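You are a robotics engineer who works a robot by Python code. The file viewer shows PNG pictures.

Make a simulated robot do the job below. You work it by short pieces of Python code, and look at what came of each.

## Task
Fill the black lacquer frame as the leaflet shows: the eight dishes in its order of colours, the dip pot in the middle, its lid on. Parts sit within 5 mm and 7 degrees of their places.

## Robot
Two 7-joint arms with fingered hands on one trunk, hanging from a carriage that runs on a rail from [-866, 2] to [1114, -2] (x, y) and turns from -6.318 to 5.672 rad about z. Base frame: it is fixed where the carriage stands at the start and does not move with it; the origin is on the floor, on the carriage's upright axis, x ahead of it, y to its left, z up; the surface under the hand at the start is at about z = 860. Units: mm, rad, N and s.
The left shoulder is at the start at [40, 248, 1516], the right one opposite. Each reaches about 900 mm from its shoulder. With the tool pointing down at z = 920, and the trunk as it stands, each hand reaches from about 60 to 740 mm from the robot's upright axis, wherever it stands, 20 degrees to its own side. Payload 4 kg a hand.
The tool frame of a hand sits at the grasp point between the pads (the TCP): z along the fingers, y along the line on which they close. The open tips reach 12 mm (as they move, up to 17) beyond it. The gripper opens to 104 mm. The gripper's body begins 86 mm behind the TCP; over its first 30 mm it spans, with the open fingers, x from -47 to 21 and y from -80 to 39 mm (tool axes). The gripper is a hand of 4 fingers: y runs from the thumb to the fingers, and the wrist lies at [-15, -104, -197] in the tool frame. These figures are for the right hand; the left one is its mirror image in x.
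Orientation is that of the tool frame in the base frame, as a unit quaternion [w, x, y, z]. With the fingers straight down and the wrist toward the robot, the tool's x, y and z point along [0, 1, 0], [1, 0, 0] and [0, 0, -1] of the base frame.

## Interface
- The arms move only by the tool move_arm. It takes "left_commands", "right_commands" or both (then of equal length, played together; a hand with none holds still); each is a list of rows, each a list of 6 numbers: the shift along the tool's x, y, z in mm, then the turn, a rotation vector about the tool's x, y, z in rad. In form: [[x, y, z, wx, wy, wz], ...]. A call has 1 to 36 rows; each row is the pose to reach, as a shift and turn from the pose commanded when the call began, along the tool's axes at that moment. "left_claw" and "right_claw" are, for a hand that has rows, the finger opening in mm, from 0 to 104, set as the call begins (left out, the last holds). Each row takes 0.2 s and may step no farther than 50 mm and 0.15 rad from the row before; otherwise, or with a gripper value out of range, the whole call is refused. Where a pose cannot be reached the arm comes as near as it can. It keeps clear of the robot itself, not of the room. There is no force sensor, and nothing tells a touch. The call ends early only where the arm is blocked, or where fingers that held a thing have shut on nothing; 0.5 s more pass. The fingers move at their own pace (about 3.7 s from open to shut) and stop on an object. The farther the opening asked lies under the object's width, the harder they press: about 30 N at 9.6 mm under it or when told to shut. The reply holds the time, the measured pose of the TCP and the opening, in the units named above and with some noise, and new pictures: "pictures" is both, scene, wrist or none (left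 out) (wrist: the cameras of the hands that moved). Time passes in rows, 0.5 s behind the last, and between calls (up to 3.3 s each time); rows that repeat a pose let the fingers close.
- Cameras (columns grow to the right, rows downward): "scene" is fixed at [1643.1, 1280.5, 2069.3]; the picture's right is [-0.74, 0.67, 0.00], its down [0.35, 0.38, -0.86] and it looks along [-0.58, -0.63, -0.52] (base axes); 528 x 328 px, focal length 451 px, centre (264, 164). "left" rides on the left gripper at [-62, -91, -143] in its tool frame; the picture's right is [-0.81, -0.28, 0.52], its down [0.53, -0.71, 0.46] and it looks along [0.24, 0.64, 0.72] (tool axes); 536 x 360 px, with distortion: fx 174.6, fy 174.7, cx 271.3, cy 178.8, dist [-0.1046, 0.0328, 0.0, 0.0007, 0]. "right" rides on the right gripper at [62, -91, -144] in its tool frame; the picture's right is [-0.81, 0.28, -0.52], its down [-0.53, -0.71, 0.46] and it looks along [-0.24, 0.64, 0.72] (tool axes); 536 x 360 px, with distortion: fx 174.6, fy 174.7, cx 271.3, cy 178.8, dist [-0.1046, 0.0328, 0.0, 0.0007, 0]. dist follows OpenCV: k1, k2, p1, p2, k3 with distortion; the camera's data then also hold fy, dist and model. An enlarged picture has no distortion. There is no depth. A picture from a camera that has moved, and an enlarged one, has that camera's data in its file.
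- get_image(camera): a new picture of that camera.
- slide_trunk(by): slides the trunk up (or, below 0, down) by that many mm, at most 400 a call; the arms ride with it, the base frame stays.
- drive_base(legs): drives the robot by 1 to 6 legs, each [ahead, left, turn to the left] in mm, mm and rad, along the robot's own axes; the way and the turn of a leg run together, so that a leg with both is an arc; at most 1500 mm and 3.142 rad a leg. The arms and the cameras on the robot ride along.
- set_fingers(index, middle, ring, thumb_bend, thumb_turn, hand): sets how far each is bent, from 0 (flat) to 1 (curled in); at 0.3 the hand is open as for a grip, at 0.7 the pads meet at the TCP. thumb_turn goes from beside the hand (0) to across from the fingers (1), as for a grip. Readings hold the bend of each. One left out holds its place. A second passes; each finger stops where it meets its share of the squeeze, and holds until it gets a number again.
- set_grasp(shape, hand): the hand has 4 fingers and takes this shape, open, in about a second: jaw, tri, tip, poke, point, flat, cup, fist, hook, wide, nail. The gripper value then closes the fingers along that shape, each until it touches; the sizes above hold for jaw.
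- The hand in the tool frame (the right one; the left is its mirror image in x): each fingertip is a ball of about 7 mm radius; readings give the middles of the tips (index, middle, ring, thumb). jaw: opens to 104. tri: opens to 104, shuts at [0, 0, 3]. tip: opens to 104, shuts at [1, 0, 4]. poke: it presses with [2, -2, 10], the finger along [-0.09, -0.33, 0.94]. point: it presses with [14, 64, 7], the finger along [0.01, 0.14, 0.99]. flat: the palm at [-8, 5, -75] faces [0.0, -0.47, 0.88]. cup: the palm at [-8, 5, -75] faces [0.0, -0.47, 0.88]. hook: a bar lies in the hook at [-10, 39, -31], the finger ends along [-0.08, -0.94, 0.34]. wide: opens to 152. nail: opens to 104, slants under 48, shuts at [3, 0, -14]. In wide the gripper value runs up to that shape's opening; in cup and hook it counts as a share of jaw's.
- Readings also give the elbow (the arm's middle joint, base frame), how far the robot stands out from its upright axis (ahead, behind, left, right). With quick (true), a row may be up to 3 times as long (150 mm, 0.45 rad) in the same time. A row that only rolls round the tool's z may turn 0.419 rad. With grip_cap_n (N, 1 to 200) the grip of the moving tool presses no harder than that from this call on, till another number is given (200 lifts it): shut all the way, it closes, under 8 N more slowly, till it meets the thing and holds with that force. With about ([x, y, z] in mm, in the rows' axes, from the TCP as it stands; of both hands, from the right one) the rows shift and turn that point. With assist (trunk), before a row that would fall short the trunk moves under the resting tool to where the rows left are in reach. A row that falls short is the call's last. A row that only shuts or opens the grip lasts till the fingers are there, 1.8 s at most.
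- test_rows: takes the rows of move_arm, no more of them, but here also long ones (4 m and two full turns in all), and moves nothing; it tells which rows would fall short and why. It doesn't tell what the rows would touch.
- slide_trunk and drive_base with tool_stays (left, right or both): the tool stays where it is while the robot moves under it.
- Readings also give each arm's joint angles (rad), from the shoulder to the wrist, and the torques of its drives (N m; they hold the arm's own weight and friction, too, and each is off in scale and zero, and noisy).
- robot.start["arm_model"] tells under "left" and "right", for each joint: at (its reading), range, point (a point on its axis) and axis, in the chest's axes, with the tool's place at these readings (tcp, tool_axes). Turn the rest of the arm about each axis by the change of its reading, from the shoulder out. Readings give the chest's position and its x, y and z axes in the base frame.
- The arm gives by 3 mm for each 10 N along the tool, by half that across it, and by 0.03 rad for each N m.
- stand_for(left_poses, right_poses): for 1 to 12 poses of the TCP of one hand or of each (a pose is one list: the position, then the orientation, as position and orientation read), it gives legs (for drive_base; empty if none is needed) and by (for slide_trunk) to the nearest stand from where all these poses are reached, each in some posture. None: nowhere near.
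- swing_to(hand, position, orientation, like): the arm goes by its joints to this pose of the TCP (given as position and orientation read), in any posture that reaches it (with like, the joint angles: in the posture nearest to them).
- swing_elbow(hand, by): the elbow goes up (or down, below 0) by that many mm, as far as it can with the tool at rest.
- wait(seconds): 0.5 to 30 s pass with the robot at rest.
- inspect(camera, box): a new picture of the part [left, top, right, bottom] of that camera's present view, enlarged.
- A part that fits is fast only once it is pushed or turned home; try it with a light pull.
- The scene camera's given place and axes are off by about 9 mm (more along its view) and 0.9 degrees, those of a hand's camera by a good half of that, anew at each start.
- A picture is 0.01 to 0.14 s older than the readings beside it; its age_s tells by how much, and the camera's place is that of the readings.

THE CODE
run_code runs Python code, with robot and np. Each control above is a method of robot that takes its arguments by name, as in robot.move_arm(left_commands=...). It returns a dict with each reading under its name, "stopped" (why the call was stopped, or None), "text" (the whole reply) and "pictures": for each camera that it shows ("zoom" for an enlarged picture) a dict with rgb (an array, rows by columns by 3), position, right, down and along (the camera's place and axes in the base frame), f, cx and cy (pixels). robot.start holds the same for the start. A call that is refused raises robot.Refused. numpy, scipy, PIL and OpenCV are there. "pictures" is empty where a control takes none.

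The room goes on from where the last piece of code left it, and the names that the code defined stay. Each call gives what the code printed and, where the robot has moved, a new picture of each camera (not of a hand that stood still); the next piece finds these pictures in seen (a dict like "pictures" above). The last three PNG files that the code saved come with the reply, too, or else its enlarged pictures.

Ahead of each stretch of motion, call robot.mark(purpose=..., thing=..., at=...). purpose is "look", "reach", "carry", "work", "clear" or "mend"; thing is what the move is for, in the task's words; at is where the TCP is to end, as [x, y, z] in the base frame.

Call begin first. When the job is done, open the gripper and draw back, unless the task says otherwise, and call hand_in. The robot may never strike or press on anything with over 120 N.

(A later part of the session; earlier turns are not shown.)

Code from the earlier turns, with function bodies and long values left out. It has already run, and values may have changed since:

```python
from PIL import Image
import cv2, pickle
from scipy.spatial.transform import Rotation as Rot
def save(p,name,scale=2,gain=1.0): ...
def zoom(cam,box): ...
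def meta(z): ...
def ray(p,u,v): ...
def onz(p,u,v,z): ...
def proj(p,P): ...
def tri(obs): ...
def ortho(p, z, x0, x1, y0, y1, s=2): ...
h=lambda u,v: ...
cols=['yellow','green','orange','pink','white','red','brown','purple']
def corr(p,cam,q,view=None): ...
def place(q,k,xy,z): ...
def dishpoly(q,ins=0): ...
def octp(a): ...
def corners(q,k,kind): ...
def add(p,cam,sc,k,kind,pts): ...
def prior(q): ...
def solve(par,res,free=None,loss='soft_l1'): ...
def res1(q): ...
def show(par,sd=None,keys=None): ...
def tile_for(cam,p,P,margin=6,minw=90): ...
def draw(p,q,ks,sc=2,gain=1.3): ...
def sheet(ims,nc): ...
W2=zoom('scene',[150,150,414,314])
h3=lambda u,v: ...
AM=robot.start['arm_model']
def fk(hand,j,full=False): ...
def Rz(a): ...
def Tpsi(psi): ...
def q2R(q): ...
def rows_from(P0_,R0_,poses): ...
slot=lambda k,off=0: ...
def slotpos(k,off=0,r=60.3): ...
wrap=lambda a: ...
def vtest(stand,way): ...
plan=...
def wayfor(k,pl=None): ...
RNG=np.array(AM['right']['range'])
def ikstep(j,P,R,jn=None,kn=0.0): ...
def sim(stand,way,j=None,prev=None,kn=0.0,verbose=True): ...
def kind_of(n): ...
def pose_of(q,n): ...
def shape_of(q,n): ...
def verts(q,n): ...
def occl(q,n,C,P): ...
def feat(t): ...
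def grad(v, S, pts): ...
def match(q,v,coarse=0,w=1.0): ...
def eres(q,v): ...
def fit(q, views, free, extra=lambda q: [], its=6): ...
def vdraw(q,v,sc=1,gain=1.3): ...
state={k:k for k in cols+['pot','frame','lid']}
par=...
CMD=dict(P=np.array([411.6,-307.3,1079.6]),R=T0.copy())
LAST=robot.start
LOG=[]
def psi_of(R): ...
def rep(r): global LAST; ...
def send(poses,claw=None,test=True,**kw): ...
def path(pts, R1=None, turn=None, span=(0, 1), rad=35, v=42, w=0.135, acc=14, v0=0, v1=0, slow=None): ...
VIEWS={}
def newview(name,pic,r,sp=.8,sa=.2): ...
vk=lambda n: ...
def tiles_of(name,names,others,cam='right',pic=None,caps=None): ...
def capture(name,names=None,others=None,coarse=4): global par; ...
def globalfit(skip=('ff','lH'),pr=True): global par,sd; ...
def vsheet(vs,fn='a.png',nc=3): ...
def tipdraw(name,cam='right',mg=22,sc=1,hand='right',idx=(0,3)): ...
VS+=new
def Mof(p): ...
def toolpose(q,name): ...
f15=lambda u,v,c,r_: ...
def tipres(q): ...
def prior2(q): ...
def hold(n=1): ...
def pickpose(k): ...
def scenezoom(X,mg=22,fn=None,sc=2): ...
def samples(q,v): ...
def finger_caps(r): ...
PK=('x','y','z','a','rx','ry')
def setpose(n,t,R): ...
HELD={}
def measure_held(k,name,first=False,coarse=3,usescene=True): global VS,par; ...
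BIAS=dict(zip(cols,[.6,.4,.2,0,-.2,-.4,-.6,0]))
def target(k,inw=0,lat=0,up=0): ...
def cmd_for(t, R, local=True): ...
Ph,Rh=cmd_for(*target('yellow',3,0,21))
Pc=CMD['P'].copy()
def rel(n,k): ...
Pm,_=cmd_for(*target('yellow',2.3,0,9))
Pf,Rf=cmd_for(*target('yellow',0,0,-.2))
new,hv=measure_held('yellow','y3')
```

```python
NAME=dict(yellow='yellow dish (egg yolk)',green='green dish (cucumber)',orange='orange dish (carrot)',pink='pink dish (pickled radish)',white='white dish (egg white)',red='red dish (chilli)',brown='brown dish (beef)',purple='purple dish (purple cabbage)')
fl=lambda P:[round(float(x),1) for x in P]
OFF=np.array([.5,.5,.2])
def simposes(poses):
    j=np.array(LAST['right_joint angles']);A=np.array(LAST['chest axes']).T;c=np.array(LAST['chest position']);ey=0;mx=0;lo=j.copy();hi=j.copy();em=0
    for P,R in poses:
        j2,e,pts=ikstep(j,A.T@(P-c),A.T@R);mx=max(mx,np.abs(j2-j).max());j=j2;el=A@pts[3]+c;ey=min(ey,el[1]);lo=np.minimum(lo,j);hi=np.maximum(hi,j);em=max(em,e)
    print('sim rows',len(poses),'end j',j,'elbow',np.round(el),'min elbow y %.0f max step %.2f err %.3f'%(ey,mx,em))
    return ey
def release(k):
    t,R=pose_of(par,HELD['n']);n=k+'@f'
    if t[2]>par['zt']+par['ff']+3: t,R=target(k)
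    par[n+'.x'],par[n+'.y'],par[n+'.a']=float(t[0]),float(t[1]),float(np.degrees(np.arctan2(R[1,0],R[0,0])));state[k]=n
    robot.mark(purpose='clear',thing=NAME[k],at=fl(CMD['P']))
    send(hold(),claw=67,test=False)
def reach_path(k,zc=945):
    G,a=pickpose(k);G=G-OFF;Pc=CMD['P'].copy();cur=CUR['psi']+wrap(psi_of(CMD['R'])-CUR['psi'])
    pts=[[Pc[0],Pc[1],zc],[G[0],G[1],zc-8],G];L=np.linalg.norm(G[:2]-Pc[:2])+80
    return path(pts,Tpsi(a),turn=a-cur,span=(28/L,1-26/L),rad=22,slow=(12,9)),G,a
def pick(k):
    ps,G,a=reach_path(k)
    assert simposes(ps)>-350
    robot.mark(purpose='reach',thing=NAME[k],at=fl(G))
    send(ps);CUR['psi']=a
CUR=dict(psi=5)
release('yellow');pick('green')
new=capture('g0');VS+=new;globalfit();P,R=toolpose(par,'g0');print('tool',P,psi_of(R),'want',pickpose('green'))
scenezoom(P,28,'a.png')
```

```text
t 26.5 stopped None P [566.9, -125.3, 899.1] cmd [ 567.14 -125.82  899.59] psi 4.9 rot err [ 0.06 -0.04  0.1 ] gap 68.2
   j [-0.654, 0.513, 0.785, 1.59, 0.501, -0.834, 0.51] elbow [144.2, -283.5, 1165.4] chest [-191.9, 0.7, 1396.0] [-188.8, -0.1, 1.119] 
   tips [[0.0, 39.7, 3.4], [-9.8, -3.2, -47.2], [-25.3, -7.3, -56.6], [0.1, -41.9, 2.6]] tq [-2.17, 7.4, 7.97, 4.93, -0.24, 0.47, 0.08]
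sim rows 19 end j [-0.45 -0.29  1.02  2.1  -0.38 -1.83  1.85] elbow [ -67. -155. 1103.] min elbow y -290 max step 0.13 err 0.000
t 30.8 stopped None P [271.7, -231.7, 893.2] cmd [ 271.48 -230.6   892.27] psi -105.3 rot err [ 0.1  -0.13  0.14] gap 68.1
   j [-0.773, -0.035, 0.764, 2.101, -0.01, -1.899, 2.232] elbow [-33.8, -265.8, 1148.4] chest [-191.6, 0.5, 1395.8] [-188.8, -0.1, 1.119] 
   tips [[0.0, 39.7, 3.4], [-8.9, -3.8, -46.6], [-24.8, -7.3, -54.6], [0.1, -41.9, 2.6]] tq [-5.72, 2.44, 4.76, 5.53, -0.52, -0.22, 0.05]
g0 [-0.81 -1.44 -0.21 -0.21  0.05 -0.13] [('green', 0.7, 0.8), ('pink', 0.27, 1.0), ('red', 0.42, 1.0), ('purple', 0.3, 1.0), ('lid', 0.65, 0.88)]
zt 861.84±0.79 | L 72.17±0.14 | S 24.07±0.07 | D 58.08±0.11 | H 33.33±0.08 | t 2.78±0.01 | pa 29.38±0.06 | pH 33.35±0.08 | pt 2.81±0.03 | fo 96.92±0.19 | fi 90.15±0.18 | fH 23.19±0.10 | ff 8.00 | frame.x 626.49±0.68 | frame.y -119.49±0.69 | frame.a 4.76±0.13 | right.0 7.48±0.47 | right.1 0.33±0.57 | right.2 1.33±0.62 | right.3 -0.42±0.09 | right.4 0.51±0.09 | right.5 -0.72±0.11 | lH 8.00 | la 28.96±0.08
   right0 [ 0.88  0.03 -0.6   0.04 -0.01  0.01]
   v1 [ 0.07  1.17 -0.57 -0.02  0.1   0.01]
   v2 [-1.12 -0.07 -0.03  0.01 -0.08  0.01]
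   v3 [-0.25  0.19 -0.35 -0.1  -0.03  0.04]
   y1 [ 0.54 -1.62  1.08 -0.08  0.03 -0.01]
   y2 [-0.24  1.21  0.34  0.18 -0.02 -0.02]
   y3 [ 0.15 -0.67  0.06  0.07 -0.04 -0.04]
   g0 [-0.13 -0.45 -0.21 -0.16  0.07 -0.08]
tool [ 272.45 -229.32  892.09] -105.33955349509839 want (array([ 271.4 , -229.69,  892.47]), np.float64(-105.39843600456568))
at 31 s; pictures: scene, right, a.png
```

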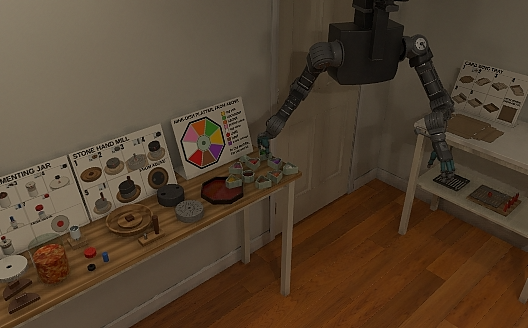

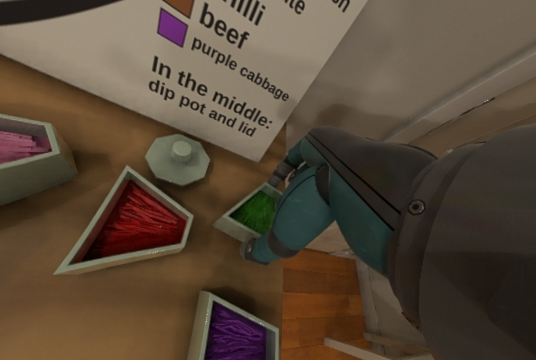

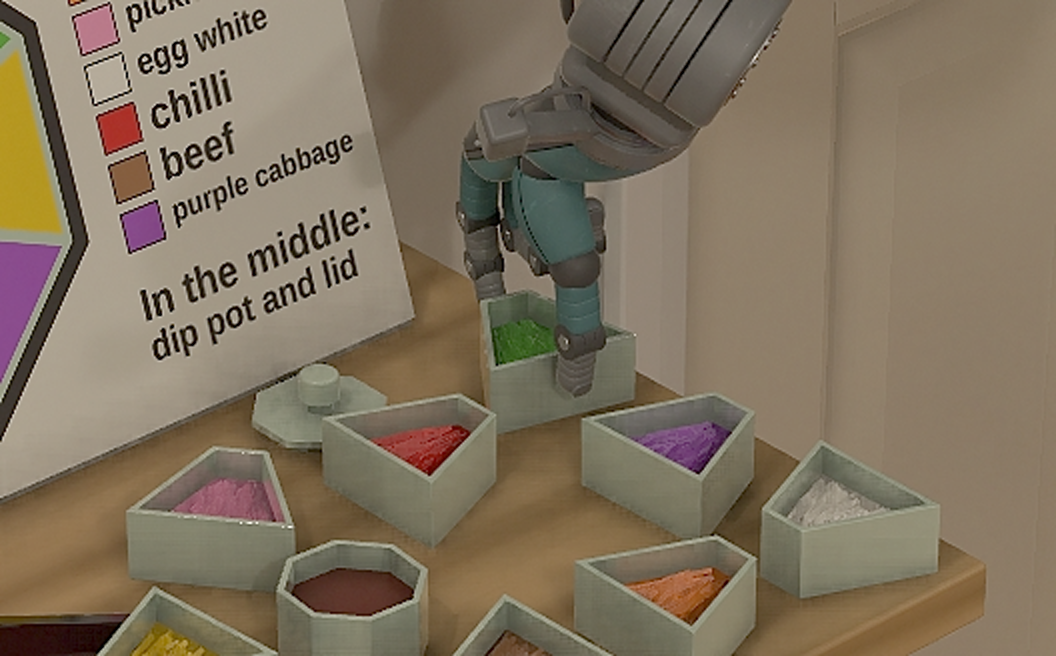

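```python
def swivel(r):
    A=np.array(r['chest axes']).T;c=np.array(r['chest position']);pts=fk('right',r['right_joint angles'],True)[2]@A.T+c
    S_,E,W=pts[1],pts[3],pts[5];u=(W-S_)/np.linalg.norm(W-S_);d=np.array([0,0,-1.]);d-=u*(d@u);d/=np.linalg.norm(d);e=E-S_
    return np.degrees(np.arctan2(e@np.cross(d,u),e@d))
print([round(swivel(r)) for r in LOG])
def grip(k):
    send(hold(),claw=0,grip_cap_n=10,test=False)
    assert 48<LAST['right_finger_gap']<60
    return measure_held(k,k+'1',first=True)
def level(R): return Tpsi(psi_of(R))
HOV={k:(3.5,2.5) for k in cols};HOV['purple']=(1.2,0)
def carry(k,zc=955):
    t,R=target(k,*HOV[k],par['H']+6);Rh=level(R@HELD['R'].T);Ph=t-Rh@HELD['t']-OFF;Pc=CMD['P'].copy()
    robot.mark(purpose='carry',thing=NAME[k],at=fl(target(k)[0]-Rh@HELD['t']))
    b=plan[k][1];b+=wrap(psi_of(Rh)-b);L=np.linalg.norm(Ph[:2]-Pc[:2])+60
    ps=path([[Pc[0],Pc[1],zc],[Ph[0],Ph[1],zc],Ph],Rh,turn=b-CUR['psi'],span=(42/L,1-2/L),rad=22,acc=11)
    assert simposes(ps)>-365
    send(ps);CUR['psi']=b
def placed_scene():
    global par
    t=scenezoom([par['frame.x'],par['frame.y'],890],28);oth=list(state.values())+([HELD['n']] if HELD.get('k') not in state else [])
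    return [dict(p=t,cam='scene',view=None,n=n,others=oth,caps=finger_caps(LAST)) for n in state.values() if '@f' in n or n=='frame']
def refit_placed(vs,view=None):
    global par
    ks=sorted({f"{v['n']}.{x}" for v in vs if '@f' in v['n'] for x in 'xya'});q0={x:par[x] for x in ks}
    for w in(1.2,1.0,.8):
        for v in vs: match(par,v,0,w)
        par,_=fit(par,vs,ks+(vk(view) if view else []),lambda q:prior2(q)+[(q[x]-q0[x])/1 for x in ks])
    for k,n in state.items():
        if '@f' in n and k in cols: print(rel(n,k))
sv=placed_scene();refit_placed(sv);VS+=sv
grip('green');carry('green')
new,hv=measure_held('green','green2');refit_placed(new+sv,'green2');print(rel(HELD['n'],'green'),swivel(LAST));vsheet(new[:9],'b.png')
```

```text
[28, 4, 58, 58, 57, 57, 60, 60, 60, 49]
yellow@f: out 0.17 lat -0.08 up 0.00 rot [ 0.    0.   -0.21]
t 32.1 stopped None P [271.8, -231.8, 893.5] cmd [ 271.48 -230.6   892.27] psi -105.3 rot err [ 0.1  -0.13  0.14] gap 52.5
   j [-0.775, -0.035, 0.764, 2.103, -0.01, -1.899, 2.232] elbow [-33.8, -265.8, 1148.4] chest [-191.6, 0.5, 1395.8] [-188.8, -0.1, 1.119] 
   tips [[0.5, 33.3, 3.9], [-8.4, -4.5, -52.1], [-25.0, -7.6, -60.1], [0.1, -35.3, 3.5]] tq [-5.17, 2.32, 4.4, 5.31, -0.55, -0.2, 0.08]
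green1 [ 0.08 -0.75  0.02 -0.17 -0.   -0.06] [('pink', 0.29, 1.0), ('red', 0.41, 1.0), ('purple', 0.32, 1.0), ('lid', 0.2, 0.86)]
green@hgreen1.x 271.50±0.23 | green@hgreen1.y -229.22±0.14 | green@hgreen1.z 861.94±0.16 | green@hgreen1.a 74.31±0.21 | green@hgreen1.rx 0.23±0.33 | green@hgreen1.ry -0.19±0.17
in hand [-1.42 -0.11 30.38] up [ 0.01 -0.   -1.  ] yaw 179.60 | tool-cmd [1.21 0.72 0.05] [ 0.33 -0.3   0.14]
sim rows 25 end j [-0.96  0.83  0.84  1.28  1.76 -0.74 -0.88] elbow [ 212. -321. 1263.] min elbow y -367 max step 0.30 err 0.001
Traceback (most recent call last):
  File "code27", line 33, in <module>
    grip('green');carry('green')
                  ~~~~~^^^^^^^^^
  File "code27", line 18, in carry
    assert simposes(ps)>-365
           ^^^^^^^^^^^^^^^^^
AssertionError
at 32 s; pictures: scene, right, a.png
```

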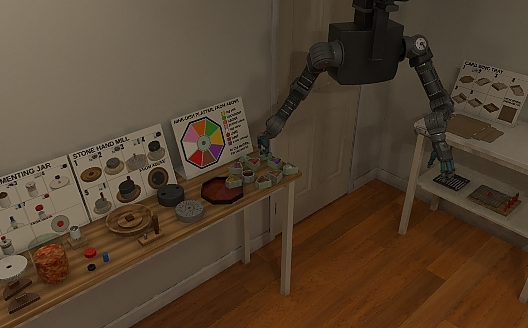

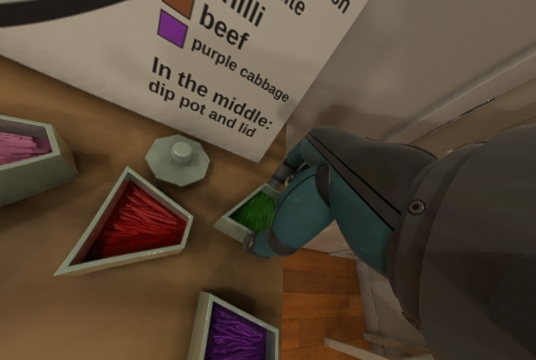

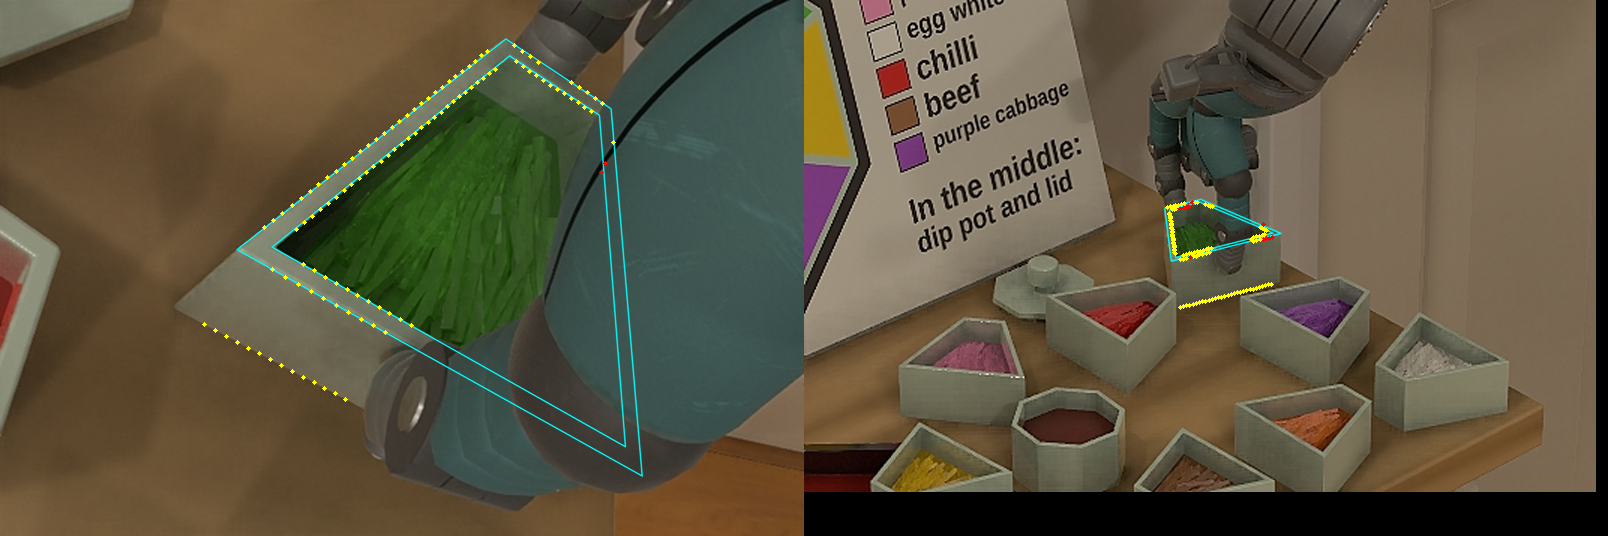

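```python
w2=corr(W2,'scene',par)
for uv in[(720,552),(1358,170),(300,805)]: print('floor',onz(w2,*h3(*uv),0))
def elbow_const(poses,sw):
    A=np.array(LAST['chest axes']).T;c=np.array(LAST['chest position']);S_=A@[40,-248.3,0]+c;out=[]
    for P,R in poses:
        W=P+R@[-15,-104,-197];d=np.linalg.norm(W-S_);u=(W-S_)/d;a=(326**2-353**2+d*d)/2/d;rr=np.sqrt(max(0,326**2-a*a))
        dn=np.array([0,0,-1.]);dn-=u*(dn@u);dn/=np.linalg.norm(dn);s_=np.radians(sw);out.append(S_+a*u+rr*(dn*np.cos(s_)+np.cross(dn,u)*np.sin(s_)))
    out=np.array(out);return out[out[:,1].argmin()]
def carry_path(k,zc=955,via=None,s0=None):
    t,R=target(k,*HOV[k],par['H']+6);Rh=level(R@HELD['R'].T);Ph=t-Rh@HELD['t']-OFF;Pc=CMD['P'].copy()
    b=plan[k][1];b+=wrap(psi_of(Rh)-b);L=np.linalg.norm(Ph[:2]-Pc[:2])+60
    mid=[] if via is None else [list((1-u)**2*Pc[:2]+2*u*(1-u)*np.array(via)+u*u*Ph[:2])+[zc] for u in np.linspace(0,1,8)[1:-1]]
    return path([[Pc[0],Pc[1],zc]]+mid+[[Ph[0],Ph[1],zc],Ph],Rh,turn=b-CUR['psi'],span=(s0 or 42/L,1-2/L),rad=22,acc=11),b,Rh
for via,s0 in((None,None),(None,.35),((450,-110),None),((450,-130),.3)):
    ps,b,Rh=carry_path('green',via=via,s0=s0);print(via,s0);simposes(ps);print('   ',elbow_const(ps,50),elbow_const(ps,60),elbow_const(ps,70))
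```

```text
floor [  22.59 -435.75    0.  ]
floor [-1181.02  -424.55     0.  ]
floor [ 602.96 -439.43    0.  ]
None None
sim rows 25 end j [-0.96  0.83  0.84  1.28  1.76 -0.74 -0.88] elbow [ 212. -321. 1263.] min elbow y -367 max step 0.30 err 0.001
    [ -31.14 -284.33 1161.68] [  -7.99 -319.18 1190.88] [  17.14 -347.19 1223.72]
None 0.35
sim rows 27 end j [-0.96  0.84  0.83  1.28  1.77 -0.73 -0.88] elbow [ 213. -321. 1265.] min elbow y -365 max step 0.31 err 0.057
    [   8.67 -286.62 1153.63] [  30.42 -319.31 1184.03] [  56.28 -345.1  1217.67]
(450, -110) None
sim rows 25 end j [-0.97  0.84  0.83  1.28  1.77 -0.73 -0.88] elbow [ 213. -322. 1265.] min elbow y -366 max step 0.34 err 0.001
    [ -13.49 -290.4  1161.87] [  12.59 -323.19 1191.04] [  38.84 -348.97 1223.91]
(450, -130) 0.3
sim rows 27 end j [-0.97  0.84  0.83  1.28  1.77 -0.73 -0.88] elbow [ 213. -322. 1265.] min elbow y -363 max step 0.33 err 0.068
    [   8.46 -287.93 1154.84] [  31.53 -320.27 1185.07] [  58.59 -345.59 1218.52]
at 32 s; pictures: none, as the robot has not moved
```

```python
def ikw(j,P,R,Wt,jn,kn,Gw):
    for it in range(20):
        p,T,pts,axs=fk('right',j,True)
        e=np.r_[(P-p)/300,cv2.Rodrigues(R@T.T)[0].ravel()]
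        J=np.vstack([np.cross(axs,p-pts).T/300,axs.T]);JW=J/Wt
        Ji=JW.T@np.linalg.inv(J@JW.T+1e-5*np.eye(6));dj=Ji@e
        if it==0 and kn:
            nv=np.linalg.svd(J)[2][-1];dj+=nv*np.clip(kn*(nv@(Gw*(jn-j))),-.1,.1)
        j=np.clip(j+dj,RNG[:,0],RNG[:,1])
        if it and np.abs(e).max()<2e-3:break
    return j,pts
def chestpose(r):
    return fk('right',r['right_joint angles'])
def replay(r0,r1,n,Wt,jn,kn,Gw):
    j=np.array(r0['right_joint angles']);P0_,R0_=chestpose(r0);P1,R1=chestpose(r1);rv=Rot.from_matrix(R1@R0_.T).as_rotvec()
    for u in np.linspace(0,1,n+1)[1:]: j,_=ikw(j,P0_+(P1-P0_)*u,cv2.Rodrigues(rv*u)[0]@R0_,Wt,jn,kn,Gw)
    return j-np.array(r1['right_joint angles'])
segs=[(0,1,8),(3,4,5),(5,6,11),(8,9,19)]
mid=RNG.mean(1);st=np.array(AM['right']['at']);res=[]
for ww in(1,.3,.1,.03):
  for nm,jn in(('mid',mid),('start',st),('zero',np.array([0,.35,0,1.5,0,0,0]))):
    for kn in(0,.05,.3):
      for gw in(1,0):
        if kn==0 and(nm!='mid' or gw==0):continue
        Wt=np.array([1,1,1,1,ww,ww,ww]);Gw=np.array([1,1,1,1,gw,gw,gw])
        e=[np.linalg.norm(replay(LOG[a],LOG[b],n,Wt,jn,kn,Gw)) for a,b,n in segs];res.append((sum(e),ww,nm,kn,gw,np.array(e),(Wt,jn,kn,Gw)))
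res.sort(key=lambda x:x[0])
def simw(ps,args):
    j=np.array(LAST['right_joint angles']);A=np.array(LAST['chest axes']).T;c=np.array(LAST['chest position']);E=[]
    for P,R in ps: j,pts=ikw(j,A.T@(P-c),A.T@R,*args);E.append(A@pts[3]+c)
    E=np.array(E);return E[E[:,1].argmin()],j
ps,b,Rh=carry_path('green')
for x in res[:8]: print(x[:6],*simw(ps,x[6]))
print([(r['stands out'],r['right_elbow']) for r in LOG[:2]])
```

```text
(np.float64(0.2783877489466244), 1, 'start', 0.3, 0, array([0.15, 0.06, 0.04, 0.03])) [ 105.83 -359.15 1252.14] [-0.75  0.71  0.93  1.28  1.5  -0.91 -0.87]
(np.float64(0.2974864756492106), 0.3, 'start', 0.05, 0, array([0.14, 0.03, 0.08, 0.05])) [  96.76 -350.9  1233.76] [-0.84  0.76  0.89  1.28  1.6  -0.84 -0.87]
(np.float64(0.3970191280593707), 0.3, 'zero', 0.3, 0, array([0.04, 0.08, 0.24, 0.03])) [  39.91 -307.68 1170.72] [-0.55  0.61  1.05  1.28  1.26 -1.09 -0.91]
(np.float64(0.46895107047432605), 0.1, 'zero', 0.3, 0, array([0.03, 0.07, 0.27, 0.1 ])) [  21.59 -292.93 1157.65] [-0.52  0.6   1.07  1.28  1.23 -1.11 -0.92]
(np.float64(0.4788874309400448), 0.1, 'zero', 0.05, 0, array([0.09, 0.05, 0.2 , 0.13])) [  73.79 -312.24 1176.78] [-0.62  0.64  1.01  1.28  1.34 -1.03 -0.89]
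(np.float64(0.4894594045326955), 0.3, 'start', 0.3, 0, array([0.12, 0.08, 0.02, 0.26])) [  70.46 -338.73 1209.51] [-0.7   0.68  0.97  1.28  1.43 -0.96 -0.87]
(np.float64(0.4996585808954285), 0.1, 'mid', 0.05, 0, array([0.1 , 0.07, 0.25, 0.08])) [  52.41 -300.29 1163.07] [-0.53  0.6   1.07  1.28  1.24 -1.11 -0.91]
(np.float64(0.5012125172294308), 0.3, 'mid', 0, 1, array([0.14, 0.06, 0.12, 0.18])) [ 117.84 -352.   1243.52] [-0.89  0.79  0.87  1.28  1.67 -0.79 -0.87]
[([653.0, 102.0, 422.0, 430.0], [-39.4, -362.8, 1222.6]), ([653.0, 114.0, 422.0, 371.0], [-36.8, -301.9, 1207.7])]
at 32 s; pictures: none, as the robot has not moved
```

```python
k='green';t,R=target(k,*HOV[k],par['H']+6);Rh=level(R@HELD['R'].T);Ph=t-Rh@HELD['t']-OFF;Pc=CMD['P'].copy()
robot.mark(purpose='carry',thing=NAME[k],at=fl(target(k)[0]-Rh@HELD['t']))
ps=path([[Pc[0],Pc[1],955],[500,-170,955]],Tpsi(-10),span=(.15,1),rad=22,acc=14)
for x in res[:3]: print(simw(ps,x[6]))
send(ps);CUR['psi']=-10;print(swivel(LAST))
ps=path([[Ph[0],Ph[1],952],Ph],Rh,rad=22,acc=14)
for x in res[:3]: print(simw(ps,x[6]))
ey=simposes(ps)
if ey>-360:
    send(ps);CUR['psi']=50;print(swivel(LAST))
    new,hv=measure_held('green','green2');refit_placed(new+sv,'green2');print(rel(HELD['n'],'green'));vsheet(new[:9],'b.png')
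```

```text
(array([  59.28, -342.95, 1214.74]), array([-0.91,  0.4 ,  0.89,  1.94,  0.38, -1.03,  0.89]))
(array([  81.09, -330.56, 1199.77]), array([-0.9 ,  0.39,  0.89,  1.94,  0.38, -1.04,  0.88]))
(array([   5.65, -298.35, 1165.23]), array([-0.7 ,  0.25,  0.97,  1.94,  0.32, -1.11,  0.65]))
t 36.1 stopped None P [500.2, -170.6, 955.4] cmd [ 500. -170.  955.] psi -10.0 rot err [ 0.13 -0.34  0.02] gap 51.8
   j [-0.885, 0.374, 0.899, 1.944, 0.374, -1.035, 0.862] elbow [81.2, -327.0, 1195.5] chest [-191.7, 0.5, 1395.4] [-188.8, -0.1, 1.119] 
   tips [[0.5, 33.3, 3.9], [-9.4, -3.0, -59.1], [-24.7, -4.1, -66.6], [0.1, -35.3, 3.5]] tq [-4.57, 4.73, 8.78, 4.62, -0.39, 0.45, 0.06]
65.15477028763209
(array([ 124.6 , -335.81, 1219.3 ]), array([-0.72,  0.7 ,  0.95,  1.28,  1.46, -0.94, -0.87]))
(array([ 123.53, -334.4 , 1216.76]), array([-0.79,  0.73,  0.92,  1.28,  1.54, -0.88, -0.86]))
(array([  77.62, -316.95, 1182.11]), array([-0.55,  0.61,  1.05,  1.28,  1.27, -1.08, -0.91]))
sim rows 11 end j [-0.96  0.84  0.84  1.28  1.76 -0.73 -0.88] elbow [ 213. -321. 1264.] min elbow y -352 max step 0.32 err 0.001
t 38.6 stopped None P [590.0, -163.0, 939.8] cmd [ 590.35 -164.39  939.35] psi 50.3 rot err [-0.08 -0.22  0.11] gap 51.8
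   j [-0.742, 0.707, 0.941, 1.281, 1.482, -0.92, -0.866] elbow [195.7, -298.1, 1213.8] chest [-191.8, 0.4, 1395.1] [-188.8, -0.1, 1.119] 
   tips [[0.5, 33.3, 3.9], [-9.4, -3.0, -59.1], [-24.7, -4.1, -66.6], [0.1, -35.3, 3.5]] tq [-1.97, 7.93, 9.07, 3.61, 0.32, 0.29, 0.12]
67.7534197257389
green2 [ 1.03  0.06 -0.63 -0.    0.05 -0.07] [('orange', 0.19, 1.0), ('pink', 0.25, 1.0), ('brown', 0.31, 1.0), ('pot', 0.28, 1.0), ('frame', 0.18, 0.59), ('yellow@f', 0.52, 1.0)]
green@hgreen2.x 592.54±0.13 | green@hgreen2.y -164.62±0.15 | green@hgreen2.z 908.49±0.09 | green@hgreen2.a -129.53±0.18 | green@hgreen2.rx 0.25±0.28 | green@hgreen2.ry 0.24±0.20
in hand [-1.69  0.19 30.99] up [ 0. -0. -1.] yaw -179.81 | tool-cmd [0.59 0.69 0.13] [ 0.01 -0.33  0.13]
yellow@f: out 0.27 lat -0.21 up 0.00 rot [ 0.    0.   -0.13]
green@hgreen2: out -4.13 lat 2.84 up 38.65 rot [0.25 0.24 0.71]
at 39 s; pictures: scene, right, a.png, b.png
```

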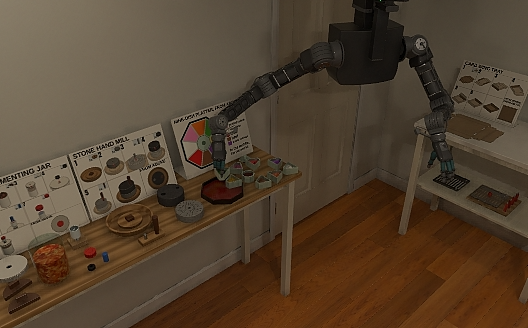

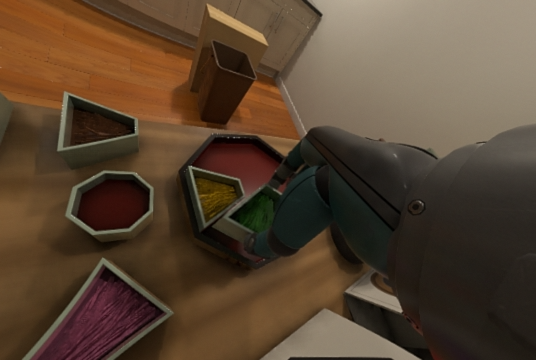

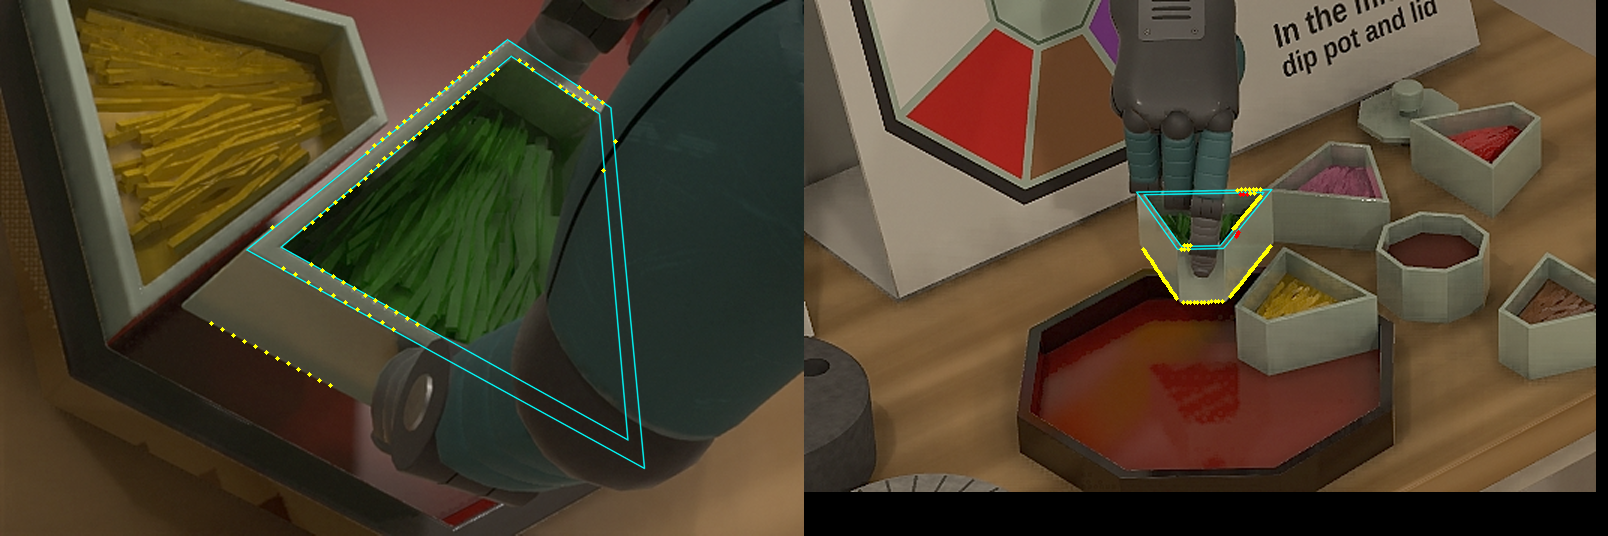

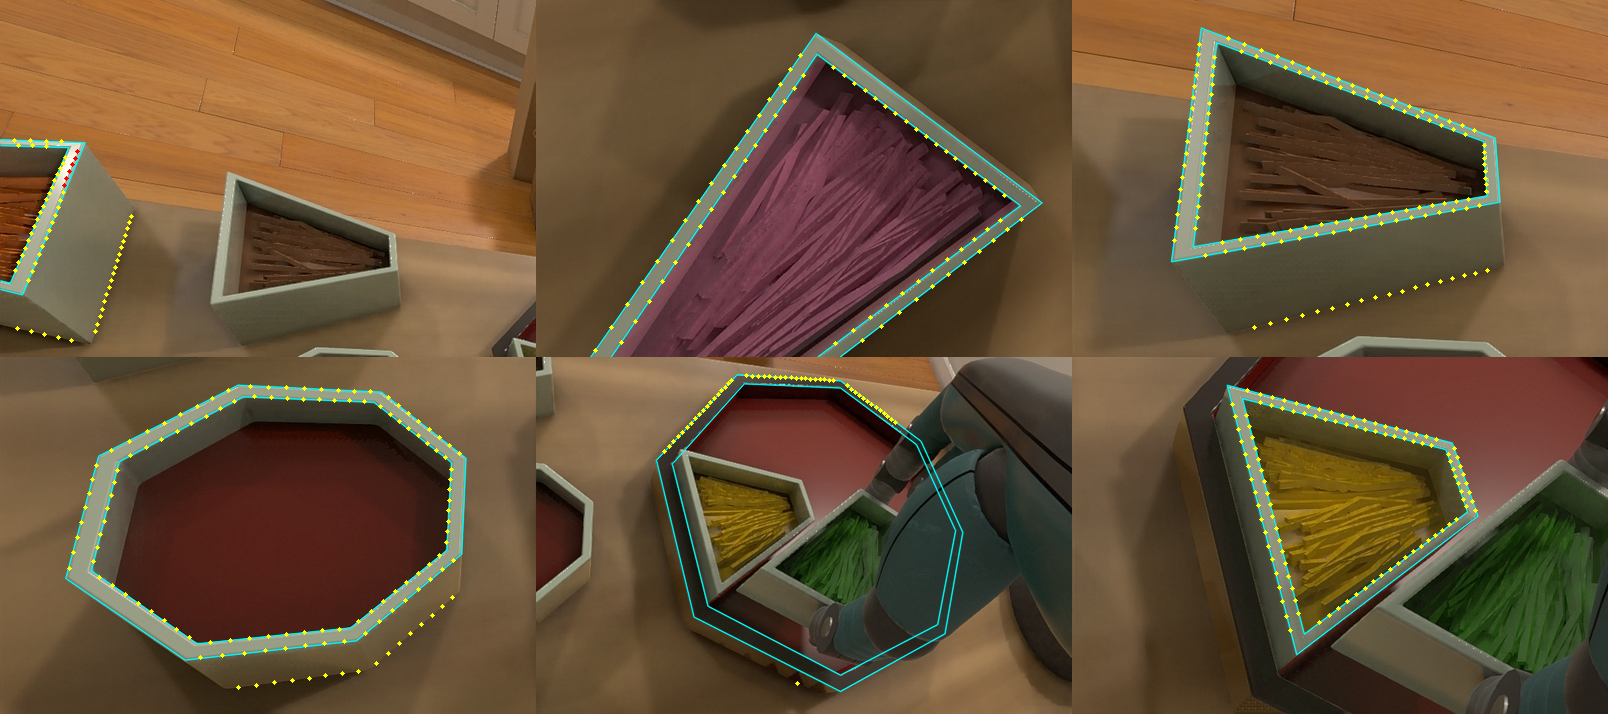

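```python
EM=(res[1][6][0],res[1][6][1],.08,res[1][6][3])
def simposes(ps):
    E,j=simw(ps,EM);print('sim rows',len(ps),'elbow nearest wall',np.round(E),'end j',j);return E[1]
def lower(k):
    i,l=HOV[k]
    Pm,_=cmd_for(*target(k,i*.75,l*.75,10));Pf,Rf=cmd_for(*target(k,0,0,-.6))
    send(path([Pm,Pf],Rf,rad=4,v=11,acc=5,slow=(6,5),span=(0,.6)))
    new,hv=measure_held(k,k+'3');refit_placed(new,k+'3');print(rel(HELD['n'],k))
    t,R=pose_of(par,HELD['n']);t0,R0=target(k)
    return np.abs(R0.T@(t-t0)).max()<1.1 and np.abs(np.degrees(Rot.from_matrix(R0.T@R).as_rotvec())).max()<1.3
ok=lower('green');print(ok)
if ok:
    release('green');pick('orange');sv=placed_scene();refit_placed(sv);VS+=sv
    scenezoom(CMD['P'],28,'b.png')
```

```text
t 40.3 stopped None P [586.8, -164.0, 900.3] cmd [ 585.74 -165.72  900.16] psi 49.4 rot err [ 0.25 -0.43 -0.03] gap 51.8
   j [-0.667, 0.686, 0.878, 1.194, 1.48, -0.874, -0.935] elbow [195.4, -287.7, 1198.4] chest [-191.7, 0.4, 1395.1] [-188.8, -0.1, 1.119] 
   tips [[0.5, 33.3, 3.9], [-9.4, -3.0, -59.1], [-24.7, -4.1, -66.6], [0.1, -35.3, 3.5]] tq [-2.77, 8.71, 7.77, 3.91, 0.13, 0.26, 0.11]
green3 [-0.91  0.23  0.08 -0.05  0.03 -0.02] [('pink', 0.43, 1.0), ('brown', 0.39, 1.0), ('pot', 0.31, 0.99), ('frame', 0.28, 0.6), ('yellow@f', 0.36, 1.0)]
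green@hgreen3.x 588.74±0.23 | green@hgreen3.y -164.86±0.43 | green@hgreen3.z 869.92±0.19 | green@hgreen3.a -130.46±0.23 | green@hgreen3.rx -0.54±0.66 | green@hgreen3.ry 0.83±0.36
in hand [-1.51  0.53 30.99] up [-0.01 -0.01 -1.  ] yaw 180.00 | tool-cmd [1.43 1.36 0.75] [ 0.16 -0.51  0.11]
yellow@f: out 0.28 lat -0.30 up 0.00 rot [ 0.    0.   -0.07]
green@hgreen3: out -1.49 lat 0.09 up 0.09 rot [-0.54  0.83 -0.21]
False
at 40 s; pictures: scene, right, a.png
```

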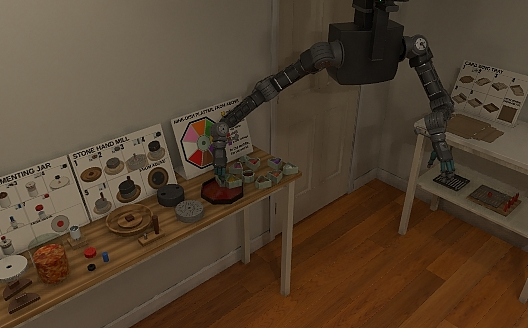

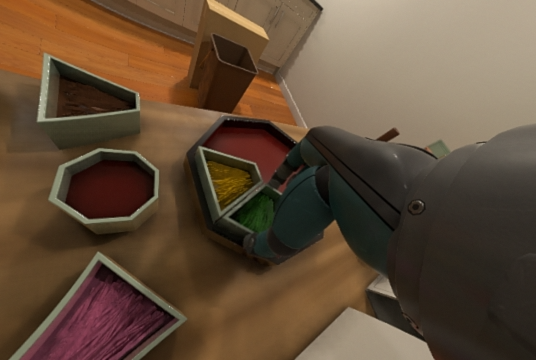

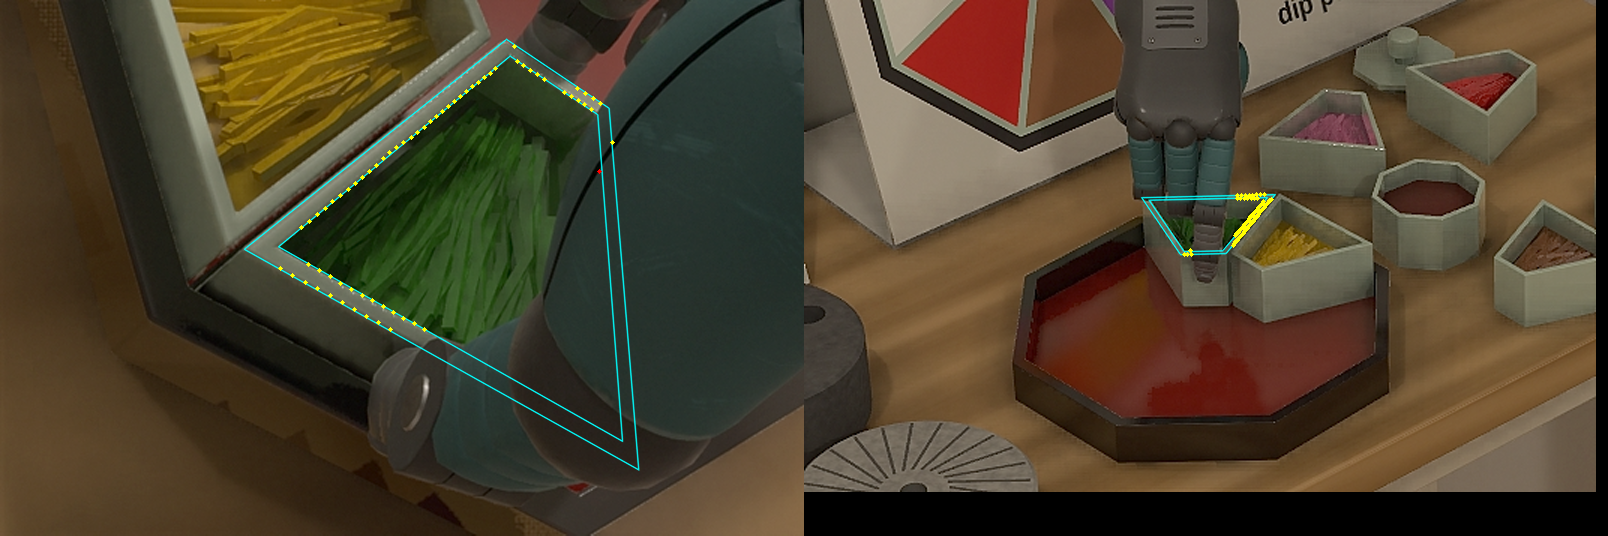

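```python
def seat(k,name):
    # seated dish: in-hand pose from the hover view, refined on the rim
    global par,VS
    H0=HOVERED[k];n=f'{k}@h{name}';P=np.array(LAST['right_position']);R=q2R(LAST['right_orientation']);setpose(n,P+R@H0['t'],R@H0['R'])
    oth=list(state.values())+[n];new=capture(name,list(state.values()),oth);VS+=new;refit_placed(new,name)
    P,R=toolpose(par,name);setpose(n,P+R@H0['t'],R@H0['R']);print('rigid',rel(n,k))
    hv=tiles_of(name,[n],oth)+[dict(p=scenezoom(pose_of(par,n)[0]+[0,0,15],28),cam='scene',view=None,n=n,others=oth,caps=finger_caps(LAST))]
    ks=[f'{n}.{x}' for x in PK];q0={x:par[x] for x in ks};sg=dict(zip(ks,[.6,.6,.6,.6,.15,.15]))
    for c,w in((1.5,1.2),(0,1.0),(0,.8)):
        for v in hv: match(par,v,c,w)
        par,sd_=fit(par,hv,ks,lambda q:[(q[x]-q0[x])/sg[x] for x in ks])
    t,Ro=pose_of(par,n);HELD.update(t=R.T@(t-P),R=R.T@Ro,n=n,view=name,k=k);print('fit  ',rel(n,k),'| tool-cmd',P-CMD['P'])
    Image.fromarray(sheet([vdraw(par,v,1.5) for v in hv],2)).save('a.png')
    t0,R0=target(k);d=R0.T@(t-t0)
    return np.abs(d).max()<1.1 and d[0]>-.8 and np.abs(np.degrees(Rot.from_matrix(R0.T@Ro).as_rotvec())).max()<1.3
P,R=toolpose(par,'green2');t,Ro=pose_of(par,'green@hgreen2');HOVERED={'green':dict(t=R.T@(t-P),R=R.T@Ro)}
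send([(CMD['P']+Rz(slot('green'))@[1.4,0,.2],CMD['R'])],test=False)
ok=seat('green','green4');print(ok)
if ok:
    release('green');pick('orange');sv=placed_scene();refit_placed(sv);VS+=sv
    scenezoom(CMD['P'],28,'b.png')
```

```text
t 40.8 stopped None P [585.5, -166.1, 899.9] cmd [ 584.83 -166.79  900.36] psi 49.6 rot err [ 0.1  -0.5   0.18] gap 52.1
   j [-0.672, 0.682, 0.881, 1.197, 1.48, -0.876, -0.937] elbow [191.8, -287.5, 1198.6] chest [-191.7, 0.5, 1395.1] [-188.8, -0.1, 1.119] 
   tips [[0.5, 33.3, 3.9], [-9.4, -3.0, -59.1], [-24.7, -4.1, -66.6], [-0.9, -35.2, 2.8]] tq [-3.32, 8.0, 8.29, 3.68, 0.18, 0.09, 0.05]
green4 [ 0.04 -1.38  2.1  -0.05  0.11 -0.02] [('pink', 0.32, 1.0), ('brown', 0.39, 1.0), ('pot', 0.26, 1.0), ('frame', 0.2, 0.64), ('yellow@f', 0.3, 1.0)]
yellow@f: out 0.30 lat -0.27 up 0.00 rot [ 0.    0.   -0.08]
rigid green@hgreen4: out 0.09 lat 0.32 up -0.25 rot [ 0.05  0.19 -0.02]
fit   green@hgreen4: out 0.13 lat 0.25 up 0.20 rot [ 0.03  0.19 -0.22] | tool-cmd [1.56 1.53 0.17]
True
t 42.1 stopped None P [585.0, -166.2, 900.9] cmd [ 584.83 -166.79  900.36] psi 49.5 rot err [ 0.03 -0.35  0.07] gap 68.7
   j [-0.672, 0.682, 0.881, 1.197, 1.48, -0.876, -0.937] elbow [191.8, -287.5, 1198.6] chest [-191.7, 0.4, 1395.1] [-188.8, -0.1, 1.119] 
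   tips [[0.1, 41.6, 4.2], [-8.8, -4.0, -47.3], [-25.1, -7.5, -55.6], [-0.8, -41.9, 3.2]] tq [-2.19, 8.71, 7.87, 3.77, 0.23, 0.31, 0.07]
sim rows 12 elbow nearest wall [  96. -327. 1197.] end j [-0.78  0.07  0.52  2.17 -0.09 -1.04  0.9 ]
t 45.0 stopped None P [360.8, -36.2, 891.2] cmd [362.34 -36.3  892.27] psi -0.5 rot err [-0.08 -0.08  0.14] gap 68.7
   j [-0.824, 0.148, 0.48, 2.169, -0.093, -1.047, 1.004] elbow [10.7, -292.9, 1159.9] chest [-191.0, 1.1, 1395.1] [-188.8, -0.1, 1.119] 
   tips [[0.1, 41.6, 4.2], [-9.4, -4.0, -48.0], [-25.1, -7.5, -55.6], [-0.8, -41.9, 3.2]] tq [-3.98, 2.48, 4.83, 6.29, -0.42, 0.26, 0.05]
yellow@f: out 0.20 lat -0.17 up 0.00 rot [ 0.   0.  -0.1]
green@f: out 0.30 lat 0.31 up 0.00 rot [0.   0.   0.03]
at 45 s; pictures: scene, right, a.png, b.png
```

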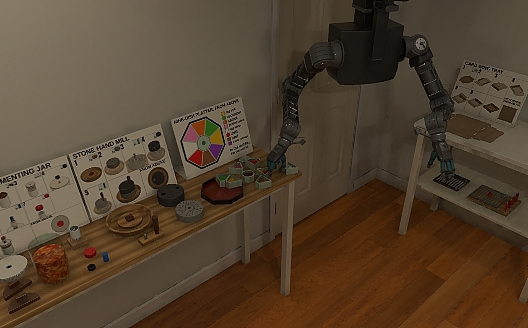

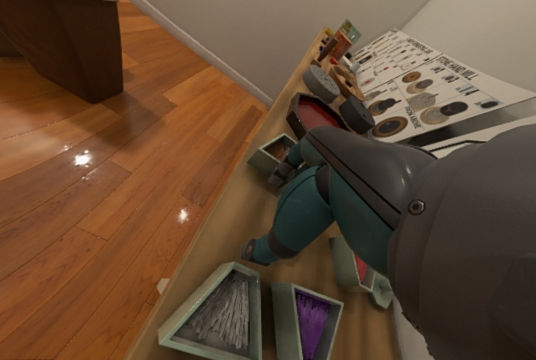

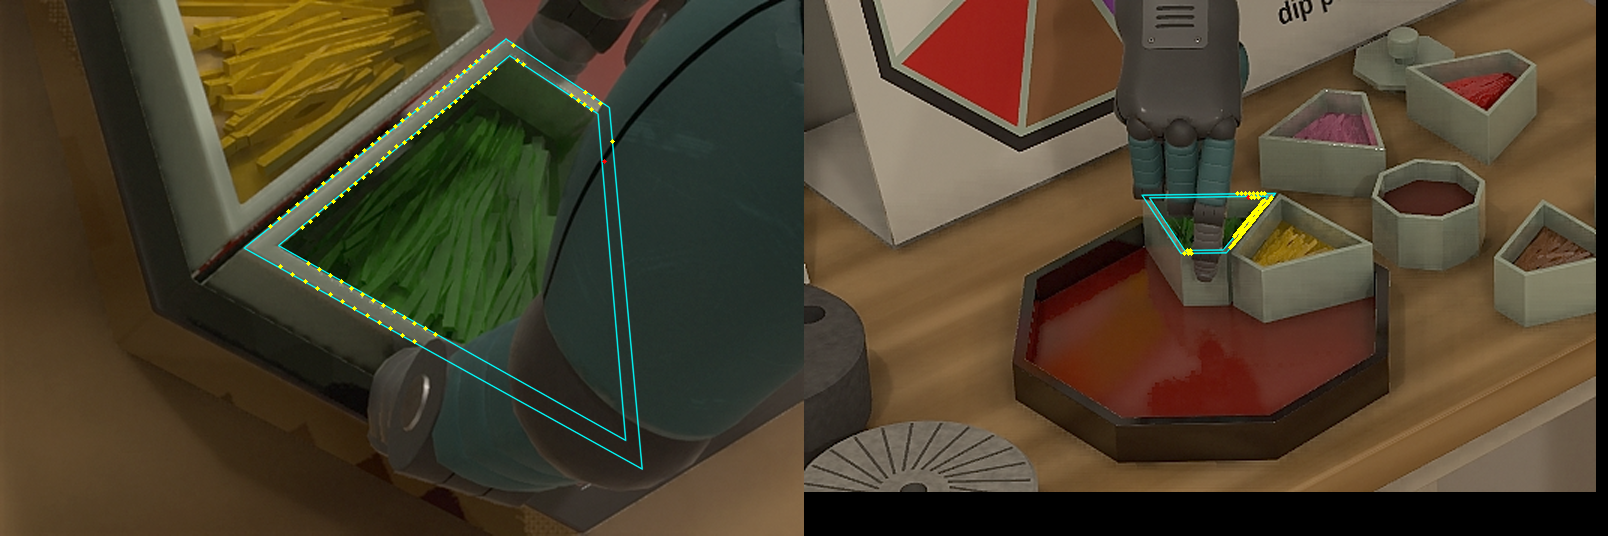

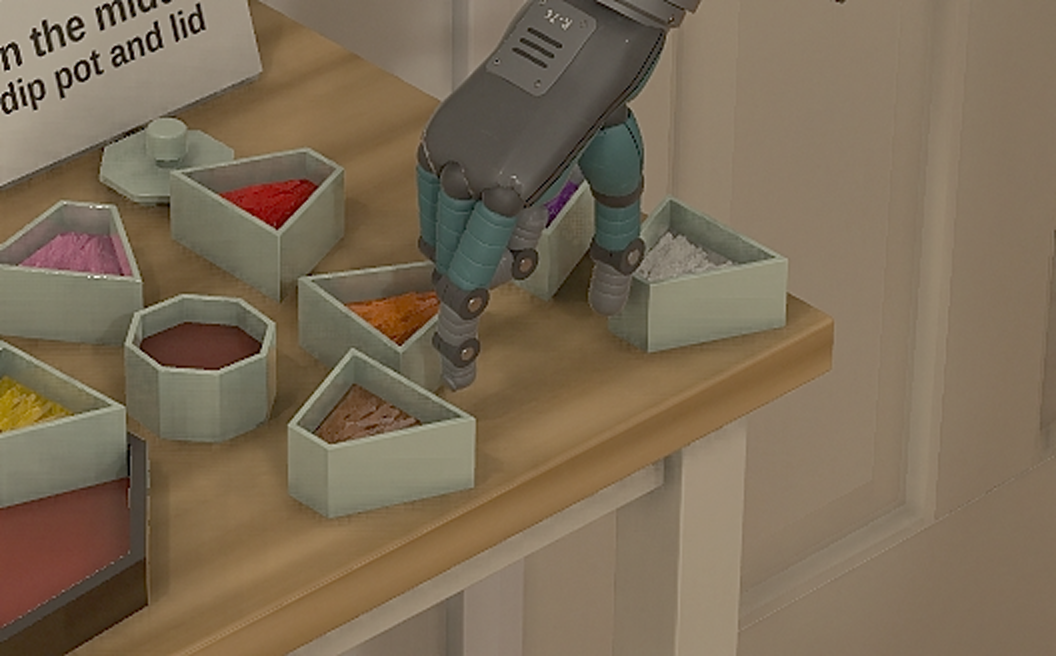

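```python
t=scenezoom([380,-70,885],28);a=draw(corr(t,'scene',par),par,['orange','brown','white','red','pink','pot'],3,1.6);Image.fromarray(a).save('a.png')
save(t,'b.png',3,1.6)
t2=zoom('right',[140,90,440,360]);save(t2,'c.png',2,1.5)
```

```text
at 45 s; pictures: a.png, b.png, c.png
```

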